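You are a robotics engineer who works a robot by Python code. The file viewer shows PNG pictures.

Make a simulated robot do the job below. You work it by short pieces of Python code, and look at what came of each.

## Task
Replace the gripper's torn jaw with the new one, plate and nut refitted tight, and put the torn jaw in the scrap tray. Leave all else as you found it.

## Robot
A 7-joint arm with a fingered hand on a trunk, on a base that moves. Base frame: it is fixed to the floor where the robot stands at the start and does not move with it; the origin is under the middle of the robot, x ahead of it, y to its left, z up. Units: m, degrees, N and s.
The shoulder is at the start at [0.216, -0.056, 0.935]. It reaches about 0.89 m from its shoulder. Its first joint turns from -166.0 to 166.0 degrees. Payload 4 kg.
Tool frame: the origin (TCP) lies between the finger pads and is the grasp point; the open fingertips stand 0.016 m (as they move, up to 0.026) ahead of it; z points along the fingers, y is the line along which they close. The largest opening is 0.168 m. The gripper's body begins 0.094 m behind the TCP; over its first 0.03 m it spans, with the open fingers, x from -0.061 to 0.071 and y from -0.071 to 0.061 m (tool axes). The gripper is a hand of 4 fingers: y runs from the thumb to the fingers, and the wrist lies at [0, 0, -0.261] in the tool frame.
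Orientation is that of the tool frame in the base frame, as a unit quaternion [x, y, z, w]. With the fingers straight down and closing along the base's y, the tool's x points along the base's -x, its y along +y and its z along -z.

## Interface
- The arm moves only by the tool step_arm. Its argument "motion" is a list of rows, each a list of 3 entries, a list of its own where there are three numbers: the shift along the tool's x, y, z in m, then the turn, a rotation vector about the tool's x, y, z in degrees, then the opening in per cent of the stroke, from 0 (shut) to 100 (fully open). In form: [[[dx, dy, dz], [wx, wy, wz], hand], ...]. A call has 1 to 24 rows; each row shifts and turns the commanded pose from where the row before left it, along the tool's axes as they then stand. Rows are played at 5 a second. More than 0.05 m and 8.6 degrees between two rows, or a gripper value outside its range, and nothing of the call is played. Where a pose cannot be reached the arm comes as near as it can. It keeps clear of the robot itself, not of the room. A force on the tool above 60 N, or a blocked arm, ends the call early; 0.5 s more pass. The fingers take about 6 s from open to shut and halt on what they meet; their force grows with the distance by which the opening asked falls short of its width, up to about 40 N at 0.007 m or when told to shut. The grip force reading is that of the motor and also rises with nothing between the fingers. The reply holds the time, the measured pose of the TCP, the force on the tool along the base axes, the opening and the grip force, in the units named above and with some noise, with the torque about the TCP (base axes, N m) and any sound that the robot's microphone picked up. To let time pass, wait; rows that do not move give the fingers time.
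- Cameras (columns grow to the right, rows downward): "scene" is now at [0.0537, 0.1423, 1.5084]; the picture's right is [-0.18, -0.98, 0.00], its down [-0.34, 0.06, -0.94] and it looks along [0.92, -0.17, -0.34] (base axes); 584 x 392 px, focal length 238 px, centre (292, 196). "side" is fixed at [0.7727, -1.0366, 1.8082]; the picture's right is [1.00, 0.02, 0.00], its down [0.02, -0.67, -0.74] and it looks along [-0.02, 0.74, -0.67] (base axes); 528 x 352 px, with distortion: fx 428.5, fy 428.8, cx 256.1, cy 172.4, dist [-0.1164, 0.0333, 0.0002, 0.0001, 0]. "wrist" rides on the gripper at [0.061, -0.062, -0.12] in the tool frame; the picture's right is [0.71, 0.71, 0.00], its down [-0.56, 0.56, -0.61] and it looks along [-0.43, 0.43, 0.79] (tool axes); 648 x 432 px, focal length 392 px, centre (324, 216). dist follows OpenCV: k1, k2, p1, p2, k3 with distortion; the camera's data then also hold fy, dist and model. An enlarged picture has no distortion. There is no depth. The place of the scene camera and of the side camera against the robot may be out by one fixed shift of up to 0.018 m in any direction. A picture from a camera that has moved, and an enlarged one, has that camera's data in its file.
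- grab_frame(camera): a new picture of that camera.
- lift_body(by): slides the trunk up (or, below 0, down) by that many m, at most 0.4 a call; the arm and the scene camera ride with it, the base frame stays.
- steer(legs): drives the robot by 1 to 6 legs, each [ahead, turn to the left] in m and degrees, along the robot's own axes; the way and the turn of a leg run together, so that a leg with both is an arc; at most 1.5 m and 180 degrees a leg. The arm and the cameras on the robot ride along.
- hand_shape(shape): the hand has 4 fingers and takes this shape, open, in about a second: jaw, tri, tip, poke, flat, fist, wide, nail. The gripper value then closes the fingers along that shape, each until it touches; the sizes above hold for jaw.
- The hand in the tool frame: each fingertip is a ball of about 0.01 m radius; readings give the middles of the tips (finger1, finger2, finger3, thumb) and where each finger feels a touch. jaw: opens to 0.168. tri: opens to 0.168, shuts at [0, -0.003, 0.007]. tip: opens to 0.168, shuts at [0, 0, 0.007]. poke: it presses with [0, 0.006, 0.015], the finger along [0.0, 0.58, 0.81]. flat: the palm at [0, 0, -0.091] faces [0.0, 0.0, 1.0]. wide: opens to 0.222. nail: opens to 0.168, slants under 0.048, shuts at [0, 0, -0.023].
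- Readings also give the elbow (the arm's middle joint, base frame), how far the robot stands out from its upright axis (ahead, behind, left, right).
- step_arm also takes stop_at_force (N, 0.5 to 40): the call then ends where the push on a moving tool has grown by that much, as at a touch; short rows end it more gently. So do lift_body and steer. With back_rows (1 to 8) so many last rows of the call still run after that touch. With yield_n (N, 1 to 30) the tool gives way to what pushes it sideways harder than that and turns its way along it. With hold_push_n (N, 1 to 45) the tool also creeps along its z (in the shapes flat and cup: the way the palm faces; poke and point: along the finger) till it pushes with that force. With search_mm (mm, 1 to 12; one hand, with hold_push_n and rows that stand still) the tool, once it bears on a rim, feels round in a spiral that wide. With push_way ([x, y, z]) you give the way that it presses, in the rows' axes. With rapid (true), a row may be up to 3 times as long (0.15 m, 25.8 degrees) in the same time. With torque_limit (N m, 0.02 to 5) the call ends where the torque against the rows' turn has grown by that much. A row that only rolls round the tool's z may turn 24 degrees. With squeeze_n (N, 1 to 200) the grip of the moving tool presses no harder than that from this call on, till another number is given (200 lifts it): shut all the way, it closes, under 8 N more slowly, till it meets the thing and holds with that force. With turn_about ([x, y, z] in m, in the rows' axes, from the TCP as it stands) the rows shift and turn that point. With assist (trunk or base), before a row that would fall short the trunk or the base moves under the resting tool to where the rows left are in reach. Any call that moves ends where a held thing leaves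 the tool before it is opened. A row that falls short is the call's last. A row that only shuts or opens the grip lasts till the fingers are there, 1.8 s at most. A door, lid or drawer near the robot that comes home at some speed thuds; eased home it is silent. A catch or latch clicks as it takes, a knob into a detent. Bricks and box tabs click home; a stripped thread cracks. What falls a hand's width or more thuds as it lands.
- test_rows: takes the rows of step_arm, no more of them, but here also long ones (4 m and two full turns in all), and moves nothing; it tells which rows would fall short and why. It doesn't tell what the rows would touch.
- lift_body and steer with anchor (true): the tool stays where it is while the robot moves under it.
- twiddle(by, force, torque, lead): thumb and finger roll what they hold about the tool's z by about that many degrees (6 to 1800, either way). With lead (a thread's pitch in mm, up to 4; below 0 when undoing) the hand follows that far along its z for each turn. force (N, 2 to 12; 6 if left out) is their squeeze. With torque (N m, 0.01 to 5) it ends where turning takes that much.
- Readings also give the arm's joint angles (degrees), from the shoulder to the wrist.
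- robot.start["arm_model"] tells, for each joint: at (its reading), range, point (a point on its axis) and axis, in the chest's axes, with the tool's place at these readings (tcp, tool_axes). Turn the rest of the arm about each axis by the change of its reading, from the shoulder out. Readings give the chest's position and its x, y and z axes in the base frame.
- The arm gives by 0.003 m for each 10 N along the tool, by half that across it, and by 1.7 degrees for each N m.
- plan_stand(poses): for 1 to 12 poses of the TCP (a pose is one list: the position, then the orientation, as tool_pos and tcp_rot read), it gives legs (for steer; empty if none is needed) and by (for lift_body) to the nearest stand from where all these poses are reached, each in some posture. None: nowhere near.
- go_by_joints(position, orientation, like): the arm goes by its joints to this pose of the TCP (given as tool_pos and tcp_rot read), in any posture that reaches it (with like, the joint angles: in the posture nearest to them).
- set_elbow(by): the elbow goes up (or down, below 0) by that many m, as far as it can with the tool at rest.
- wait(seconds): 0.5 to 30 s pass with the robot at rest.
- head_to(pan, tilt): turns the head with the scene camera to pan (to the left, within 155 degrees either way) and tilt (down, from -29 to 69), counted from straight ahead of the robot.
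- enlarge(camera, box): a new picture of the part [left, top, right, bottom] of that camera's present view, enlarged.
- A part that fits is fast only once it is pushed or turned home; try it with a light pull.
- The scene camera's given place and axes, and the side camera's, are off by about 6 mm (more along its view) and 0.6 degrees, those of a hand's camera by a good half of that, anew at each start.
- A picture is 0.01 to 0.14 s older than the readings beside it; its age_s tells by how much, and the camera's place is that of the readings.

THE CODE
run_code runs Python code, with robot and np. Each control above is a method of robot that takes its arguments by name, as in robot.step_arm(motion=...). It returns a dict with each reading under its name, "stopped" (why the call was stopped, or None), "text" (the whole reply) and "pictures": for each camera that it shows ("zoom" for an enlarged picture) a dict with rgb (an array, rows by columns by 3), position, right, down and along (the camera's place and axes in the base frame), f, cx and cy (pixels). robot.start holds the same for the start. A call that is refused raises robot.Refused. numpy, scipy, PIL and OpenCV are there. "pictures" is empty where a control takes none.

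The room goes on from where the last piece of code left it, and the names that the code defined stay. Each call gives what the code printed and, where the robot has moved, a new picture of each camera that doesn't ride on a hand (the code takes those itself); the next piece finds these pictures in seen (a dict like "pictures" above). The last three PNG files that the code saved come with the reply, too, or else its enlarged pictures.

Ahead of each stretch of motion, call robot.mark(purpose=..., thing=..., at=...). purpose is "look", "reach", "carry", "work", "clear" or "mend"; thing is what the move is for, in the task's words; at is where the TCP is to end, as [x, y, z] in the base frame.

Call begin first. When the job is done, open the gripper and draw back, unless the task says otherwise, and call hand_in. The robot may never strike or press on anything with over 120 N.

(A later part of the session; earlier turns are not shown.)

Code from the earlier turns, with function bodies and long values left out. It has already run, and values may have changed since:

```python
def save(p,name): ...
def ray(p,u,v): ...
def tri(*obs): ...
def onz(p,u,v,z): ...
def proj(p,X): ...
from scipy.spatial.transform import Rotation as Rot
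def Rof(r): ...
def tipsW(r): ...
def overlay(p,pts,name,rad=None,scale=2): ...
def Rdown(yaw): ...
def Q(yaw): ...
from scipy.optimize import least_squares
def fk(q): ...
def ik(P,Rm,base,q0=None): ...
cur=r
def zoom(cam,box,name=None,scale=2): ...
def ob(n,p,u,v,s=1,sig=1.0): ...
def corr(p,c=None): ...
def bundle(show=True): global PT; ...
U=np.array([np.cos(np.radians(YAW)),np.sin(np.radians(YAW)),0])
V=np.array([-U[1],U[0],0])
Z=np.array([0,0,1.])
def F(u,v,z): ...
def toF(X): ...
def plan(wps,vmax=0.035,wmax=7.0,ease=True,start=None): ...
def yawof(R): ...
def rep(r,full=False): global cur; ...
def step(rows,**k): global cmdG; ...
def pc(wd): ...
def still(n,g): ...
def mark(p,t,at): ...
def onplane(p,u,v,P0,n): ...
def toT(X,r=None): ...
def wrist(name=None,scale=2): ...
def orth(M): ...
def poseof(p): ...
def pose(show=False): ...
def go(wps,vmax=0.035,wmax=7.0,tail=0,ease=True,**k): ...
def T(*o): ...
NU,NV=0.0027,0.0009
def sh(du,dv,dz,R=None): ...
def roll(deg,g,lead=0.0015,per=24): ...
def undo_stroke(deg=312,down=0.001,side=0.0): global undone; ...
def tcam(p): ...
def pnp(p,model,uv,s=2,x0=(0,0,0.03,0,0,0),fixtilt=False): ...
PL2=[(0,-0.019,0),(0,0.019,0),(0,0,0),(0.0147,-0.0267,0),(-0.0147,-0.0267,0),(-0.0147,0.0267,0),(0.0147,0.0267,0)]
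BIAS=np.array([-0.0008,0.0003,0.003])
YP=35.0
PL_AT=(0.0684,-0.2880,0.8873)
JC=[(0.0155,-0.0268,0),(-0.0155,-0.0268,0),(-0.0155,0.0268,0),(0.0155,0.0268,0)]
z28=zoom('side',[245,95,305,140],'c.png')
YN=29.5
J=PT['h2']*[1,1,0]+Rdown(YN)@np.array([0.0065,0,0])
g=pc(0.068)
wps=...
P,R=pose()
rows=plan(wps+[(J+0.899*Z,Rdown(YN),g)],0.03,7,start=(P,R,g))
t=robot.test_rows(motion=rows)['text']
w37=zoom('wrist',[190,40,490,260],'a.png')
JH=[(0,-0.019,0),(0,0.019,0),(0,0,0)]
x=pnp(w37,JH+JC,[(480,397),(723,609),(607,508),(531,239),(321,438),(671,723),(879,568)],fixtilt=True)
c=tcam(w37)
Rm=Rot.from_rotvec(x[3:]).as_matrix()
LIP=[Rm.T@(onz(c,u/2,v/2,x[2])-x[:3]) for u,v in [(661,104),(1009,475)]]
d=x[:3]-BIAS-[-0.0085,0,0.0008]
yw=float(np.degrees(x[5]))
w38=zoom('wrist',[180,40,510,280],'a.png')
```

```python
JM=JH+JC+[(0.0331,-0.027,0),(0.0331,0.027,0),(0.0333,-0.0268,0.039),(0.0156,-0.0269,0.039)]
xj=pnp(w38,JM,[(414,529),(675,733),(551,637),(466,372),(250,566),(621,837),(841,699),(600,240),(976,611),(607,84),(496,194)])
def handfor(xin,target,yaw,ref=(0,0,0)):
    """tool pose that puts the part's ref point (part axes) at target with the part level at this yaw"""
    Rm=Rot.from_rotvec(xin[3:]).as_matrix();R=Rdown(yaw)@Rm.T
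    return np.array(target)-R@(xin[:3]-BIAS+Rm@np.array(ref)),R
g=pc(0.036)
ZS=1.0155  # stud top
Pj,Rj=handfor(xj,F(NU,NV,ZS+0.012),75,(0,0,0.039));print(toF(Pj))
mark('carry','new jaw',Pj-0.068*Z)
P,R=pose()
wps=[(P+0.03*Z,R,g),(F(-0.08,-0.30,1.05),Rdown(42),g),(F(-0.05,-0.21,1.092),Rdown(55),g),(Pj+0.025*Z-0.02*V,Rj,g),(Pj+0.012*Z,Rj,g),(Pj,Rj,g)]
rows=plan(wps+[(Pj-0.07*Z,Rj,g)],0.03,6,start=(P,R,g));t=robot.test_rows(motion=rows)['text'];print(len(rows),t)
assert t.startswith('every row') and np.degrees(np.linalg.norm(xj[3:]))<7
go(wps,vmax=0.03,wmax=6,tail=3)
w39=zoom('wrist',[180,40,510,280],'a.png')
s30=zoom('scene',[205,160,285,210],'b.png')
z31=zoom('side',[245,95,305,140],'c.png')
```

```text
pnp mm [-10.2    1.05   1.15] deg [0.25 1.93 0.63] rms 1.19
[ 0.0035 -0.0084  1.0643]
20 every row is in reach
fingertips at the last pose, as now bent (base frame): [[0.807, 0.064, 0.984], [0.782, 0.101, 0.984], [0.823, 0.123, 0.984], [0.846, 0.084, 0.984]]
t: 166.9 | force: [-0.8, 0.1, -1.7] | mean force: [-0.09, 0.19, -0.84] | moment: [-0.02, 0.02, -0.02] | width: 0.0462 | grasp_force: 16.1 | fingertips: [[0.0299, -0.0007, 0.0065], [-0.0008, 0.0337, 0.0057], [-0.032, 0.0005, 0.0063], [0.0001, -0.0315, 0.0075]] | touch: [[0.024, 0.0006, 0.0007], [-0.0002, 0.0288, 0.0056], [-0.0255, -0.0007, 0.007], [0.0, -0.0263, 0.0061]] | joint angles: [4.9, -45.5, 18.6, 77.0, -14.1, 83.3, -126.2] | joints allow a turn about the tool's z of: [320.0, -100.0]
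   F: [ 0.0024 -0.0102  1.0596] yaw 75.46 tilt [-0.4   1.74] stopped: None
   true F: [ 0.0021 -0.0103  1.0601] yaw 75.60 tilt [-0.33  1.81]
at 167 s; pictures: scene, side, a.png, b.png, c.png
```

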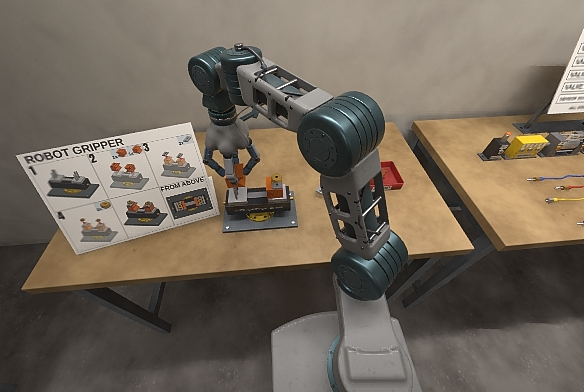

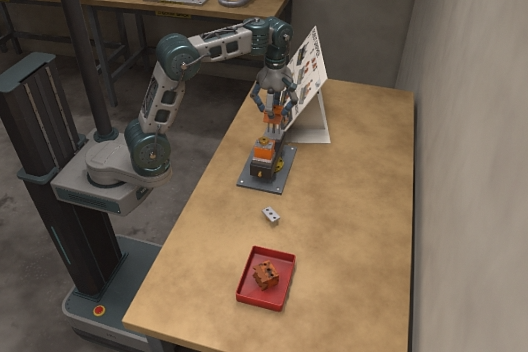

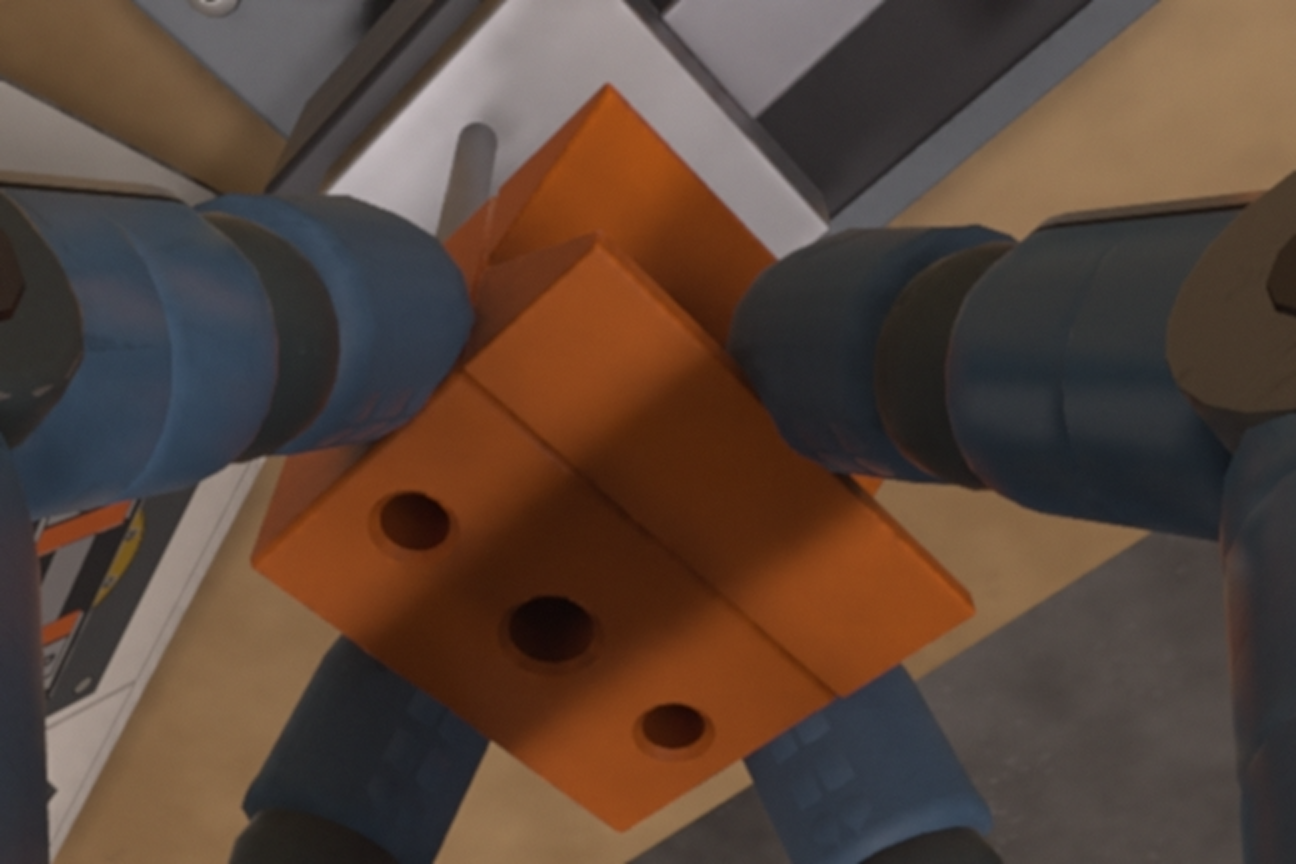

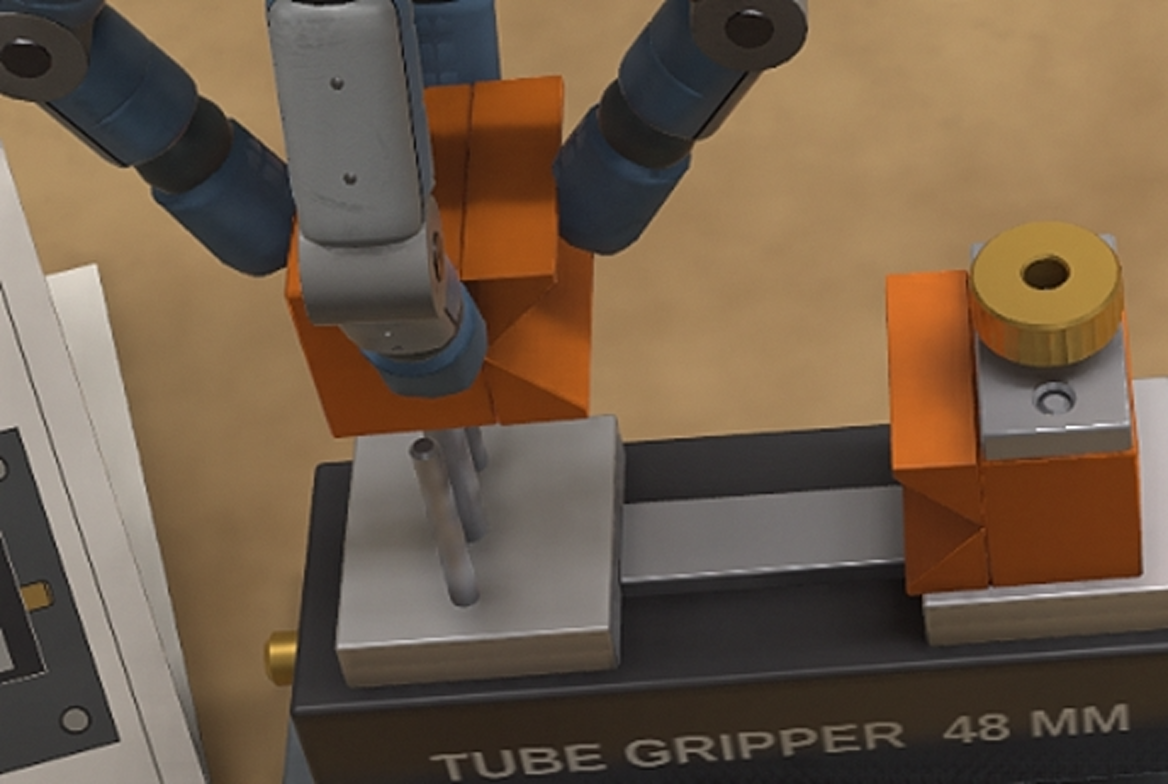

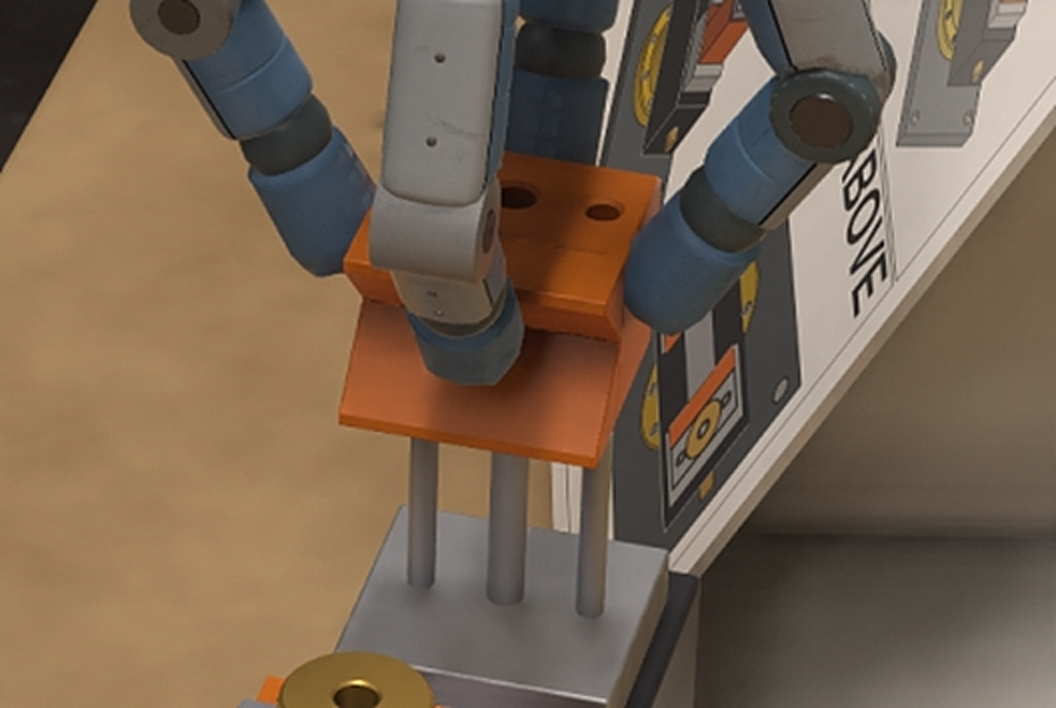

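```python
def fitpose(obs,x0,show=True):
    """obs: (pic, model point, U, V (2x), pixel offset). returns F position of the part origin and rotation"""
    def RR(x): return Rot.from_rotvec(x[3]*U+x[4]*V+x[5]*Z).as_matrix()@Rdown(75)
    cs={id(o[0]):corr(o[0]) for o in obs}
    def f(x): return np.concatenate([proj(cs[id(p)],F(*x[:3])+RR(x)@(np.array(m)/1000))*2+OFF.get(id(p),0)-[u,v] for p,m,u,v in obs])
    s=least_squares(f,np.r_[x0,0,0,0],x_scale=0.001)
    if show: print('  origin F mm',np.round(s.x[:3]*1000,2),'rot uvz deg',np.round(np.degrees(s.x[3:]),2),'rms %.2f'%s.fun.std())
    return F(*s.x[:3]),RR(s.x)
ZD=1.0040
print('scene dowel top',proj(corr(s30),F(NU-0.019,NV,ZD))*2,(422,444),'base',proj(corr(s30),F(NU-0.019,NV,0.9577))*2,(465,596))
print('side top',proj(corr(z28),F(NU-0.019,NV,ZD))*2,(425,403))
for du,uv in [(-0.019,(421,581)),(0,(505,594)),(0.019,(590,609))]: print('side base',proj(corr(z31),F(NU+du,NV,0.9577))*2,uv)
OFF={}
jo=[(s30,(-15.5,26.8,39),333,437),(s30,(15.6,26.9,39),497,424),(s30,(33.3,26.8,39),589,417),(s30,(33.1,27,0),555,274),(s30,(33.1,-27,0),563,76),(s30,(15.5,-26.8,0),473,83),(s30,(-15.5,26.8,0),286,294),
(z31,(33.3,26.8,39),340,423),(z31,(33.3,-26.8,39),595,467),(z31,(33.1,27,0),345,259),(z31,(33.1,-27,0),605,303),(z31,(-15.5,-26.8,0),660,177),(z31,(0,-19,0),604,209),(z31,(0,0,0),515,195)]
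Pq,Rq=fitpose(jo,[NU,NV,1.06]);print('bottom hole',toF(Pq+Rq@[0,0,0.039]))
xj=pnp(w39,JM,[(413,528),(674,731),(550,636),(465,371),(250,564),(621,834),(841,698),(598,240),(976,611),(609,82),(497,192)])
# pins as the wrist camera sees them: far dowel's foot
c=tcam(w39);Rm=Rot.from_rotvec(xj[3:]).as_matrix()
o,dd=ray(c,477/2,141/2);o=Rm.T@(o-xj[:3]);dd=Rm.T@dd
h=Pq[2]-0.9577;print(h,o+dd*(h-o[2])/dd[2])
```

```text
scene dowel top [423.4363 446.2721] (422, 444) base [464.1423 594.1299] (465, 596)
side top [421.8932 395.7083] (425, 403)
side base [417.0169 573.7577] (421, 581)
side base [503.1736 588.8824] (505, 594)
side base [589.7973 604.089 ] (590, 609)
  origin F mm [   1.93    0.2  1057.54] rot uvz deg [-0.95  0.25  0.19] rms 1.04
bottom hole [ 0.0018 -0.0004  1.0185]
  pnp mm [-10.23   0.99   1.38] deg [0.18 2.47 0.51] rms 1.24
0.09983686879510856 [-0.002  -0.0204  0.0998]
at 167 s; pictures: none, as the robot has not moved
```

```python
R=Rof(cur)
rv=[float(a) for a in R.T@(0.85*U-0.25*V-0.15*Z)]
about=[float(a) for a in xj[:3]-BIAS+Rm@[0,0,0.039]]
rows=[[sh(0.0012,0.0012,-0.001),rv,g]]
R2=R@Rot.from_rotvec(rv,degrees=True).as_matrix()
rows+=[[sh(0,0,-0.001,R2),[0,0,0],g]]*2+[[sh(0,0,-0.002,R2),[0,0,0],g]]*9
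r=step(rows,turn_about=about,stop_at_force=4);pose(True)
w40=zoom('wrist',[180,40,510,280],'a.png')
s31=zoom('scene',[205,160,285,210],'b.png')
z32=zoom('side',[245,95,305,140],'c.png')
```

```text
t: 169.8 | force: [-0.4, 0.1, -1.0] | moment: [-0.02, 0.01, 0.01] | width: 0.0462 | grasp_force: 16.0 | fingertips: [[0.0299, -0.0007, 0.0065], [-0.0008, 0.0337, 0.0057], [-0.0315, 0.0003, 0.0068], [-0.0002, -0.0333, 0.0062]] | touch: [[0.0235, -0.0007, 0.0012], [0.0, 0.0277, 0.006], [-0.026, -0.0005, 0.0065], [0.0002, -0.026, 0.0072]] | joint angles: [6.7, -48.1, 19.1, 80.5, -11.0, 78.7, -128.7] | joints allow a turn about the tool's z of: [320.0, -110.0]
   F: [ 0.0035 -0.0086  1.0387] yaw 75.38 tilt [-0.35  2.57] stopped: None
   true F: [ 0.0024 -0.009   1.0383] yaw 75.55 tilt [-0.27  2.65]
at 170 s; pictures: scene, side, a.png, b.png, c.png
```

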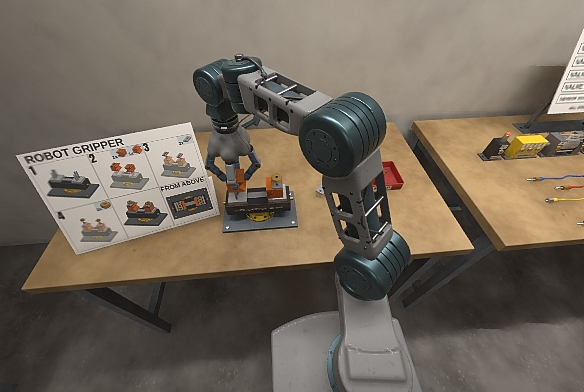

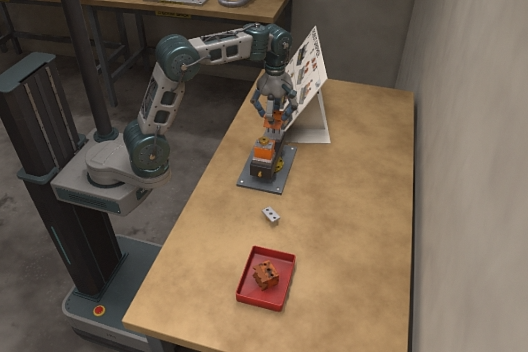

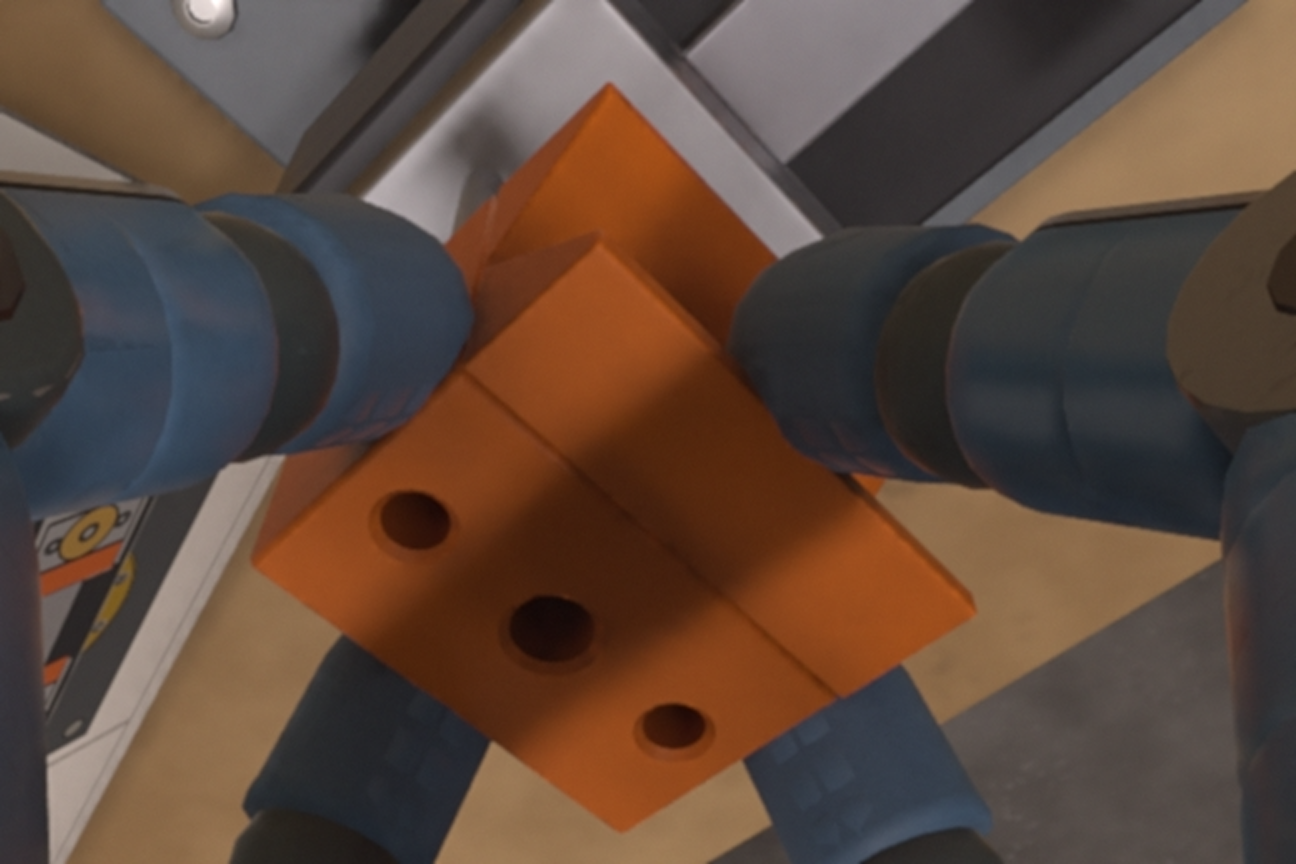

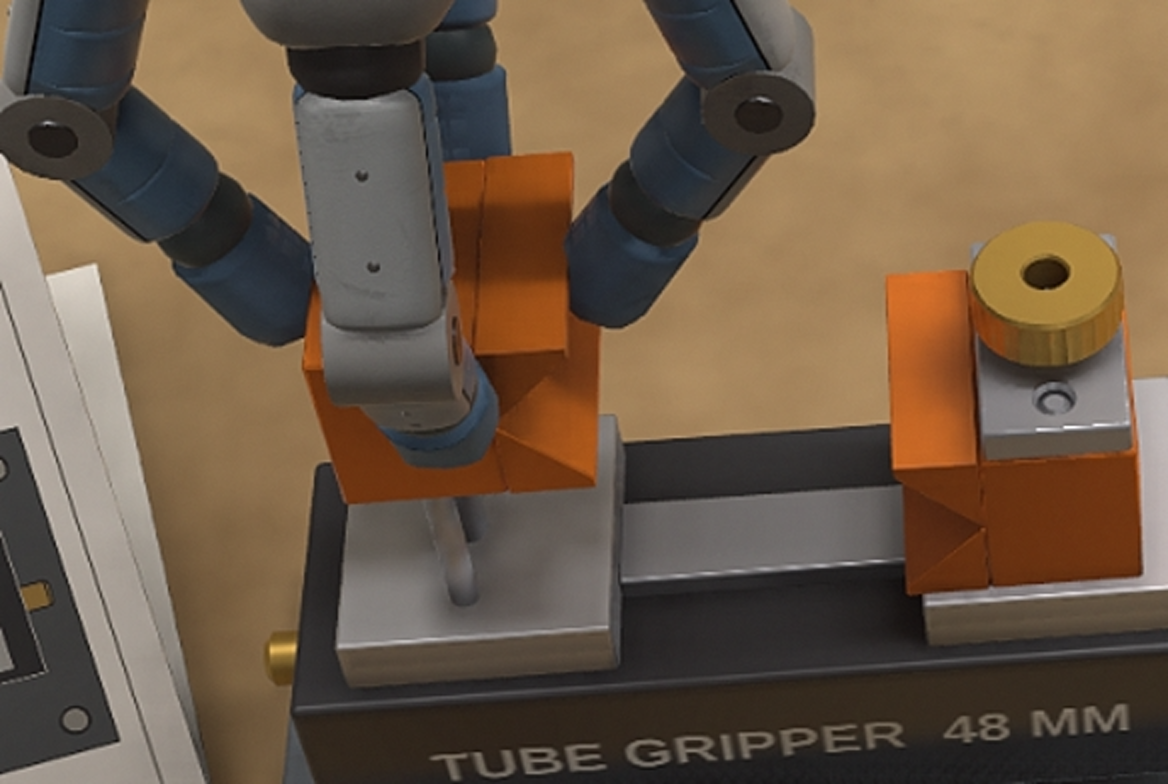

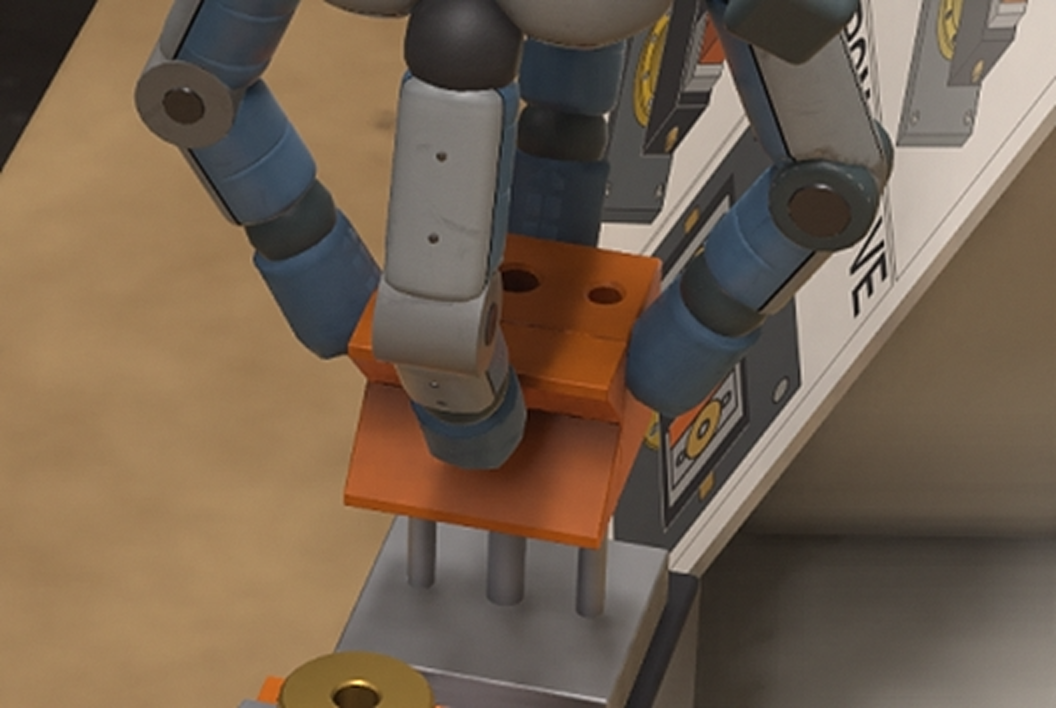

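```python
rows=[[sh(0,0,-0.005),[0,0,0],g]]*7+[[sh(0,0,-0.0015),[0,0,0],g]]*8
r=step(rows,stop_at_force=8);pose(True)
w41=zoom('wrist',[180,40,510,280],'a.png')
s32=zoom('scene',[205,160,285,210],'b.png')
```

```text
t: 173.2 | force: [-0.2, -0.5, 1.2] | moment: [0.04, -0.07, 0.0] | width: 0.0462 | grasp_force: 15.5 | fingertips: [[0.0299, -0.0007, 0.0065], [-0.0008, 0.0337, 0.0057], [-0.0315, 0.0003, 0.0068], [-0.0002, -0.0333, 0.0062]] | touch: [[0.0244, 0.0005, 0.0012], [-0.0001, 0.0279, 0.0069], [-0.0252, -0.0002, 0.0061], [-0.0005, -0.0269, 0.0071]] | joint angles: [8.6, -51.4, 20.9, 86.0, -6.7, 71.3, -131.8] | joints allow a turn about the tool's z of: [320.0, -40.0] | stopped in row 15: the force on the tool changed by as much as was asked; the commanded pose now lies on the row's line, as far along as the tool got
   F: [ 0.0033 -0.0077  0.998 ] yaw 75.46 tilt [-0.21  2.75] stopped: stopped in row 15: the force on the tool changed by as much as was asked; the commanded pose now lies on the row's line, as far along as the tool got
   true F: [ 0.0026 -0.0086  0.9972] yaw 75.62 tilt [-0.19  2.55]
at 173 s; pictures: scene, side, a.png, b.png
```

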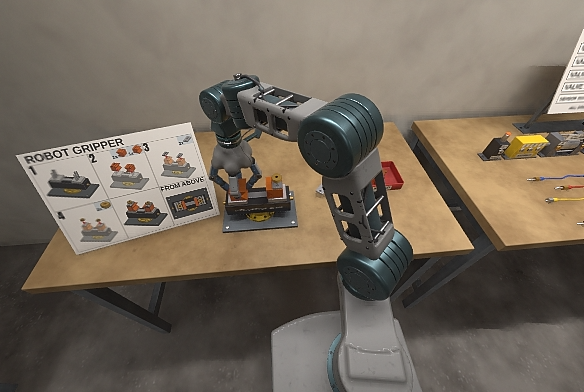

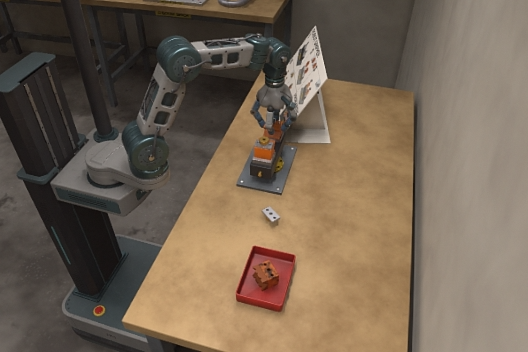

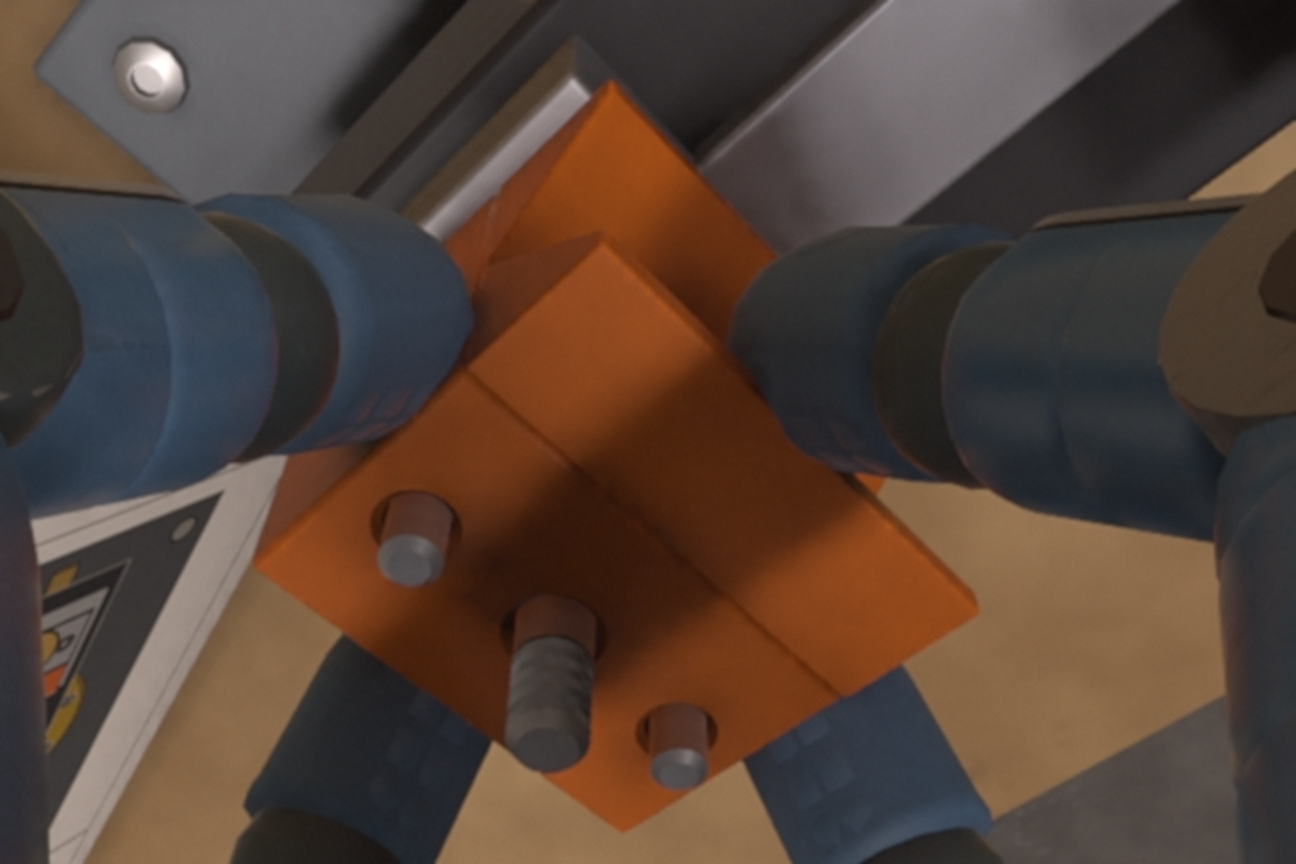

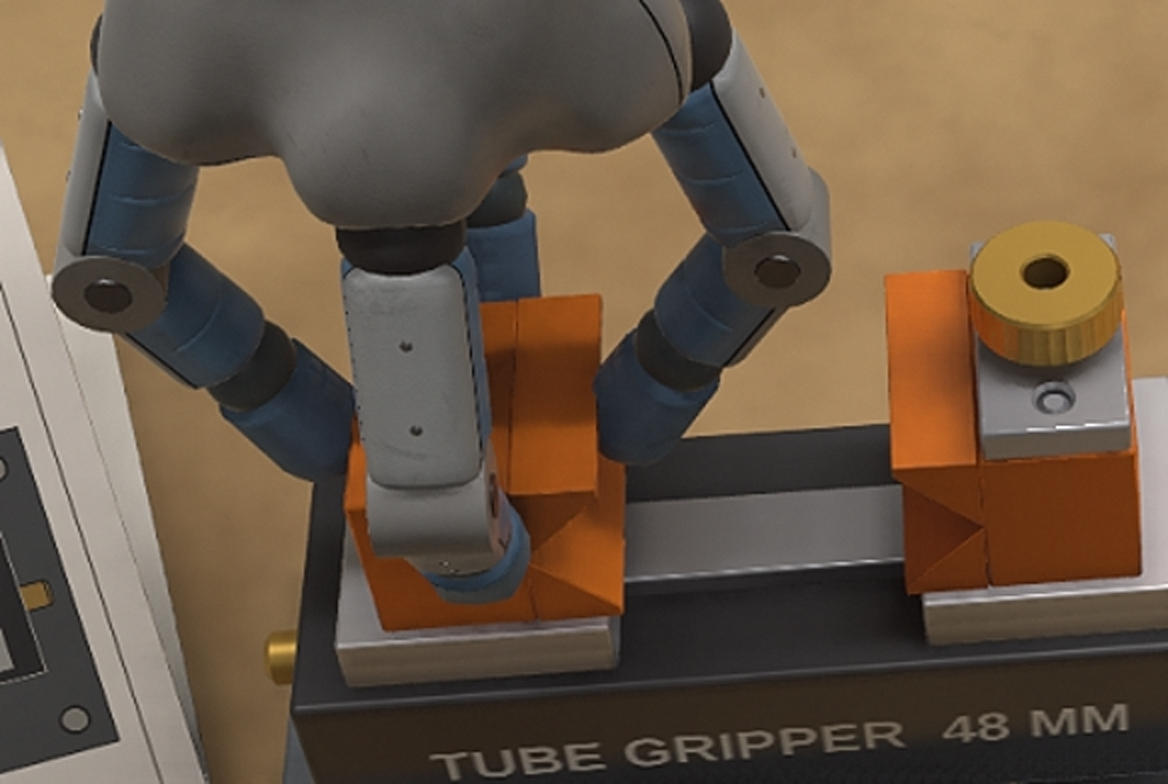

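```python
mark('clear','new jaw',F(NU,-0.009,1.06))
g=pc(0.064)
step(still(2,g))
P,R=pose()
mark('reach','plate',F(*PL_AT))
go([(P+0.04*Z,R,g),(F(NU,-0.025,1.068),Rdown(72),g),(F(0.05,-0.20,1.068),Rdown(50),g),(F(0.068,-0.275,1.02),Rdown(40),g),(F(PL_AT[0]+0.001,PL_AT[1]+0.001,0.93),Rdown(YP),g),(F(PL_AT[0]+0.001,PL_AT[1]+0.001,0.908),Rdown(YP),g)],vmax=0.035,tail=2)
w42=zoom('wrist',[190,40,490,260],'a.png')
s33=zoom('scene',[215,165,275,210],'c.png')
```

```text
t: 174.5 | force: [-0.2, -0.7, -0.8] | mean force: [-0.17, -0.22, 0.96] | moment: [0.03, -0.01, -0.01] | width: 0.0643 | grasp_force: 0.0 | fingertips: [[0.0411, -0.0001, 0.0065], [-0.0002, 0.0415, 0.0073], [-0.0415, -0.0002, 0.008], [-0.0001, -0.042, 0.0066]] | joint angles: [8.5, -51.3, 21.0, 85.9, -6.7, 71.4, -131.8] | joints allow a turn about the tool's z of: [320.0, -40.0]
   F: [ 0.0033 -0.0076  0.9976] yaw 75.47 tilt [-0.35  2.57] stopped: None
t: 178.0 | force: [-0.2, 0.2, -0.4] | mean force: [-0.28, -0.11, -1.05] | moment: [0.0, -0.01, 0.02] | width: 0.0638 | grasp_force: 0.0 | fingertips: [[0.0411, -0.0001, 0.0065], [-0.0001, 0.0409, 0.0071], [-0.0409, -0.0001, 0.0073], [-0.0001, -0.042, 0.0066]] | joint angles: [29.5, -41.0, 22.2, 102.4, 0.1, 55.2, -128.9] | joints allow a turn about the tool's z of: [320.0, -40.0]
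   F: [ 0.0681 -0.2858  0.9095] yaw 34.91 tilt [ 0.16 -0.04] stopped: None
   true F: [ 0.0678 -0.2862  0.9104] yaw 34.95 tilt [ 0.14 -0.02]
at 178 s; pictures: scene, side, a.png, c.png
```

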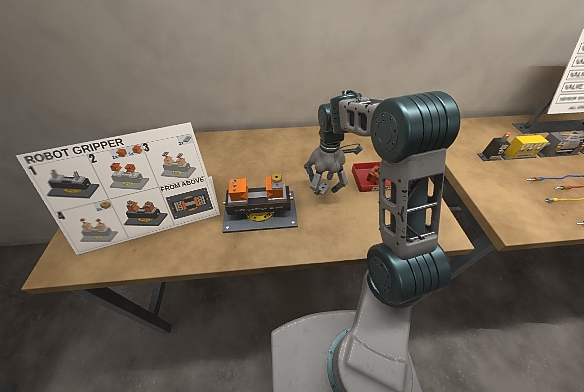

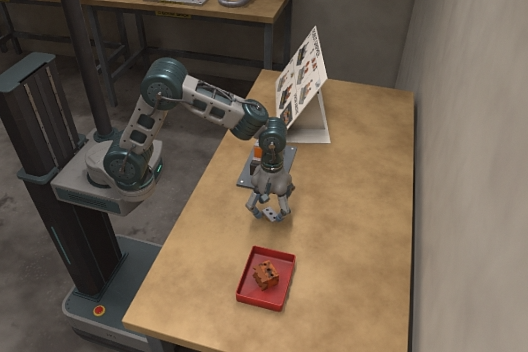

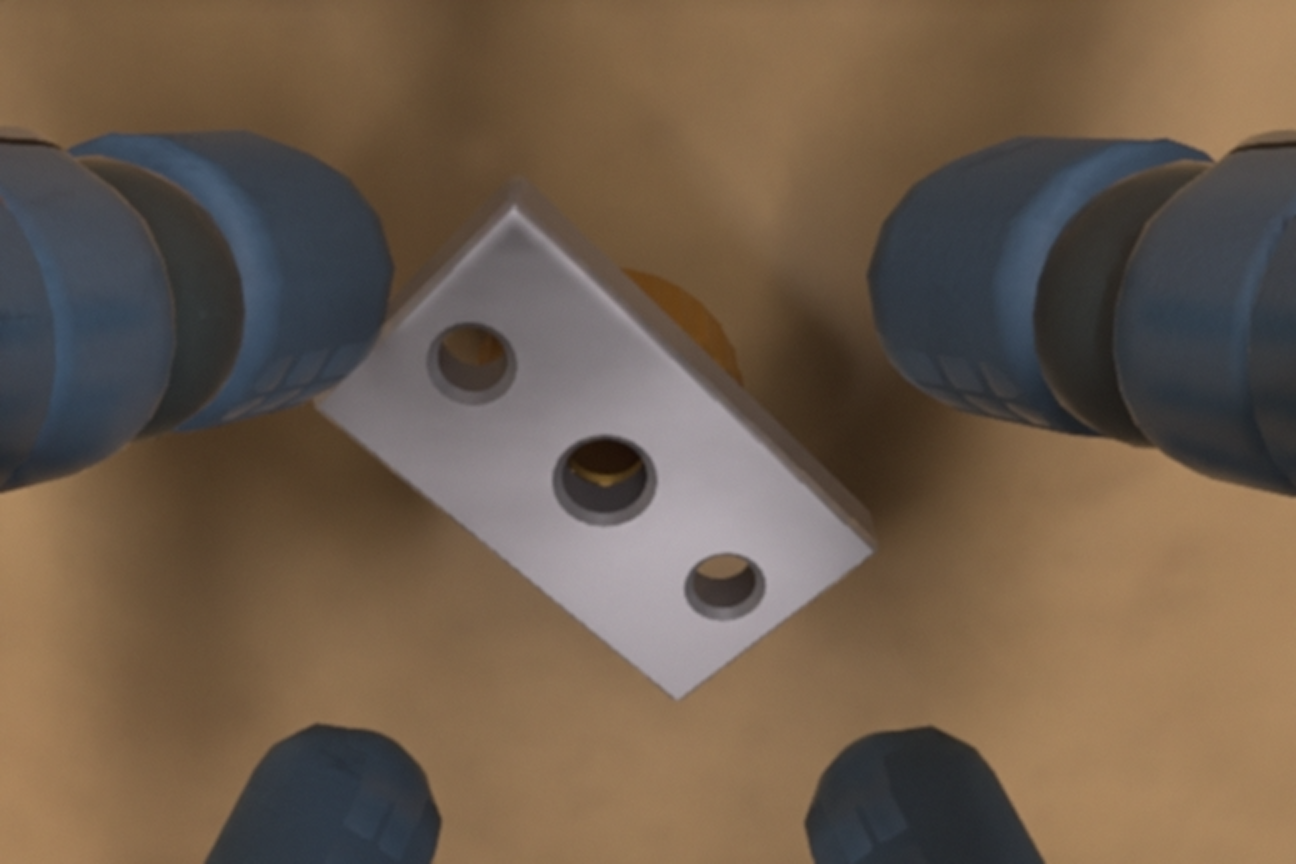

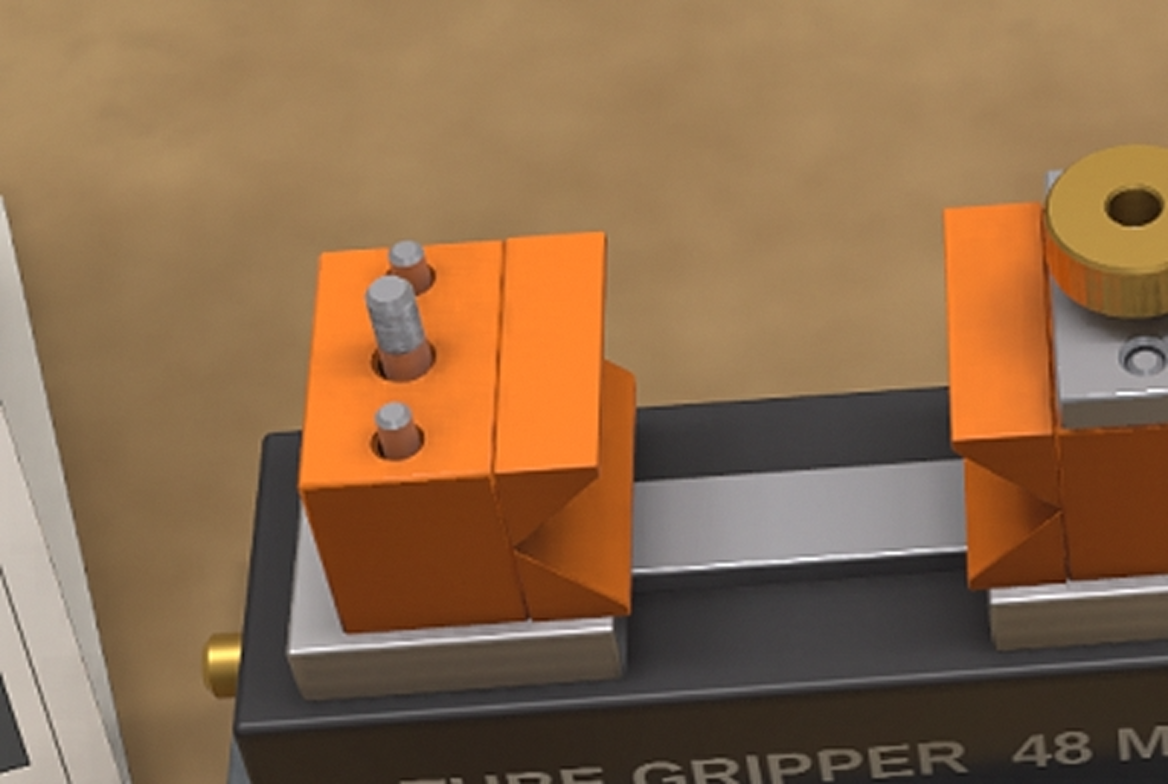

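```python
x=pnp(w42,PL2,[(471,363),(725,586),(605,480),(516,208),(313,405),(678,701),(877,549)],fixtilt=True)
d=x[:3]-[-0.0008,0.0003,0.0046];print(d)
yw=float(np.degrees(x[5]))
step([[[float(d[0]),float(d[1]),float(d[2]*0.55)],[0,0,yw],g],[[0,0,float(d[2]*0.45)],[0,0,0],g]]+still(1,g)+still(4,pc(0.041)),squeeze_n=14);pose(True)
g=pc(0.041)
w43=zoom('wrist',[190,70,490,290],'a.png')
```

```text
pnp mm [-2.35 -1.22 28.01] deg [0.   0.   0.12] rms 0.75
[-0.0015 -0.0015  0.0234]
t: 180.5 | force: [0.6, 0.1, -0.5] | mean force: [0.24, -0.09, 0.04] | moment: [-0.01, 0.01, -0.01] | width: 0.047 | grasp_force: 14.2 | fingertips: [[0.0237, 0.0003, 0.0025], [-0.0001, 0.0331, 0.0059], [-0.0209, 0.0001, 0.0029], [0.0, -0.0333, 0.0063]] | touch: [[0.0159, 0.0004, 0.0029], [0.0006, 0.0262, 0.006], [-0.0137, 0.0007, 0.003], [0.0001, -0.0269, 0.0057]] | joint angles: [29.4, -40.9, 25.2, 103.1, 0.1, 51.6, -129.0] | joints allow a turn about the tool's z of: [320.0, -40.0]
   F: [ 0.0715 -0.285   0.8856] yaw 34.91 tilt [ 0.16 -0.04] stopped: None
   true F: [ 0.0705 -0.2858  0.8871] yaw 34.97 tilt [ 0.17 -0.09]
at 181 s; pictures: scene, side, a.png
```

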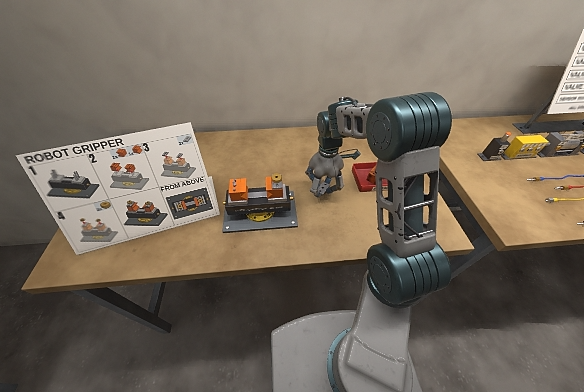

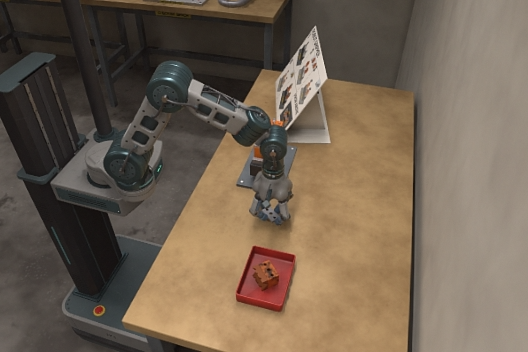

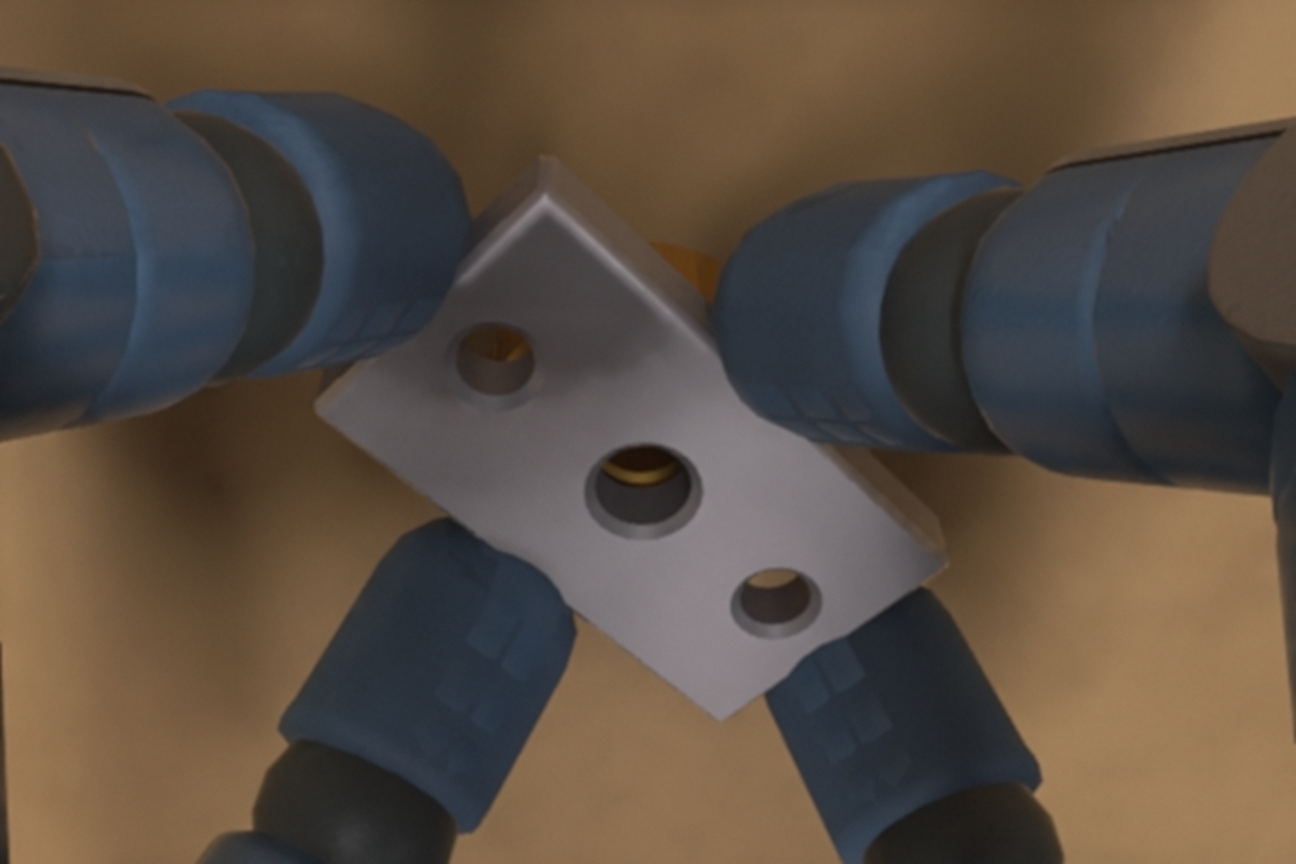

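```python
xp=pnp(w43,PL2,[(495,365),(777,602),(644,491),(547,192),(313,409),(721,721),(948,562)])
xl=xp.copy();xl[3:5]=0
Pp,Rp=handfor(xl,F(NU,NV,ZS+0.012),75,(0,0,0.008));print(toF(Pp))
mark('carry','plate',Pp-0.027*Z)
P,R=pose()
go([(P+0.03*Z,R,g),(F(0.065,-0.275,1.02),Rdown(45),g),(F(0.045,-0.21,1.07),Rdown(55),g),(F(NU,-0.03,1.068),Rp,g),(Pp+0.012*Z,Rp,g),(Pp,Rp,g)],vmax=0.03,tail=3)
w44=zoom('wrist',[190,70,490,290],'a.png')
s34=zoom('scene',[205,160,285,210],'b.png')
z33=zoom('side',[245,95,305,140],'c.png')
```

```text
pnp mm [0.57 0.8  3.87] deg [0.74 0.17 0.36] rms 0.77
[0.0032 0.0023 1.0364]
t: 185.0 | force: [-0.4, 0.6, -0.7] | mean force: [-0.19, 0.12, -1.17] | moment: [-0.02, -0.01, 0.03] | width: 0.0466 | grasp_force: 14.2 | fingertips: [[0.0241, 0.0004, 0.0036], [-0.0001, 0.0331, 0.0059], [-0.0209, 0.0001, 0.0029], [0.0, -0.0333, 0.0063]] | touch: [[0.0155, -0.0002, 0.0038], [-0.0006, 0.0271, 0.0058], [-0.0143, -0.0004, 0.0024], [0.0003, -0.0264, 0.0068]] | joint angles: [2.7, -46.5, 20.9, 78.4, -2.5, 80.7, -134.7] | joints allow a turn about the tool's z of: [320.0, -100.0]
   F: [0.0061 0.0039 1.036 ] yaw 75.37 tilt [-0.2  0.3] stopped: None
   true F: [0.0067 0.0011 1.0377] yaw 75.44 tilt [-0.24  0.21]
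at 185 s; pictures: scene, side, a.png, b.png, c.png
```

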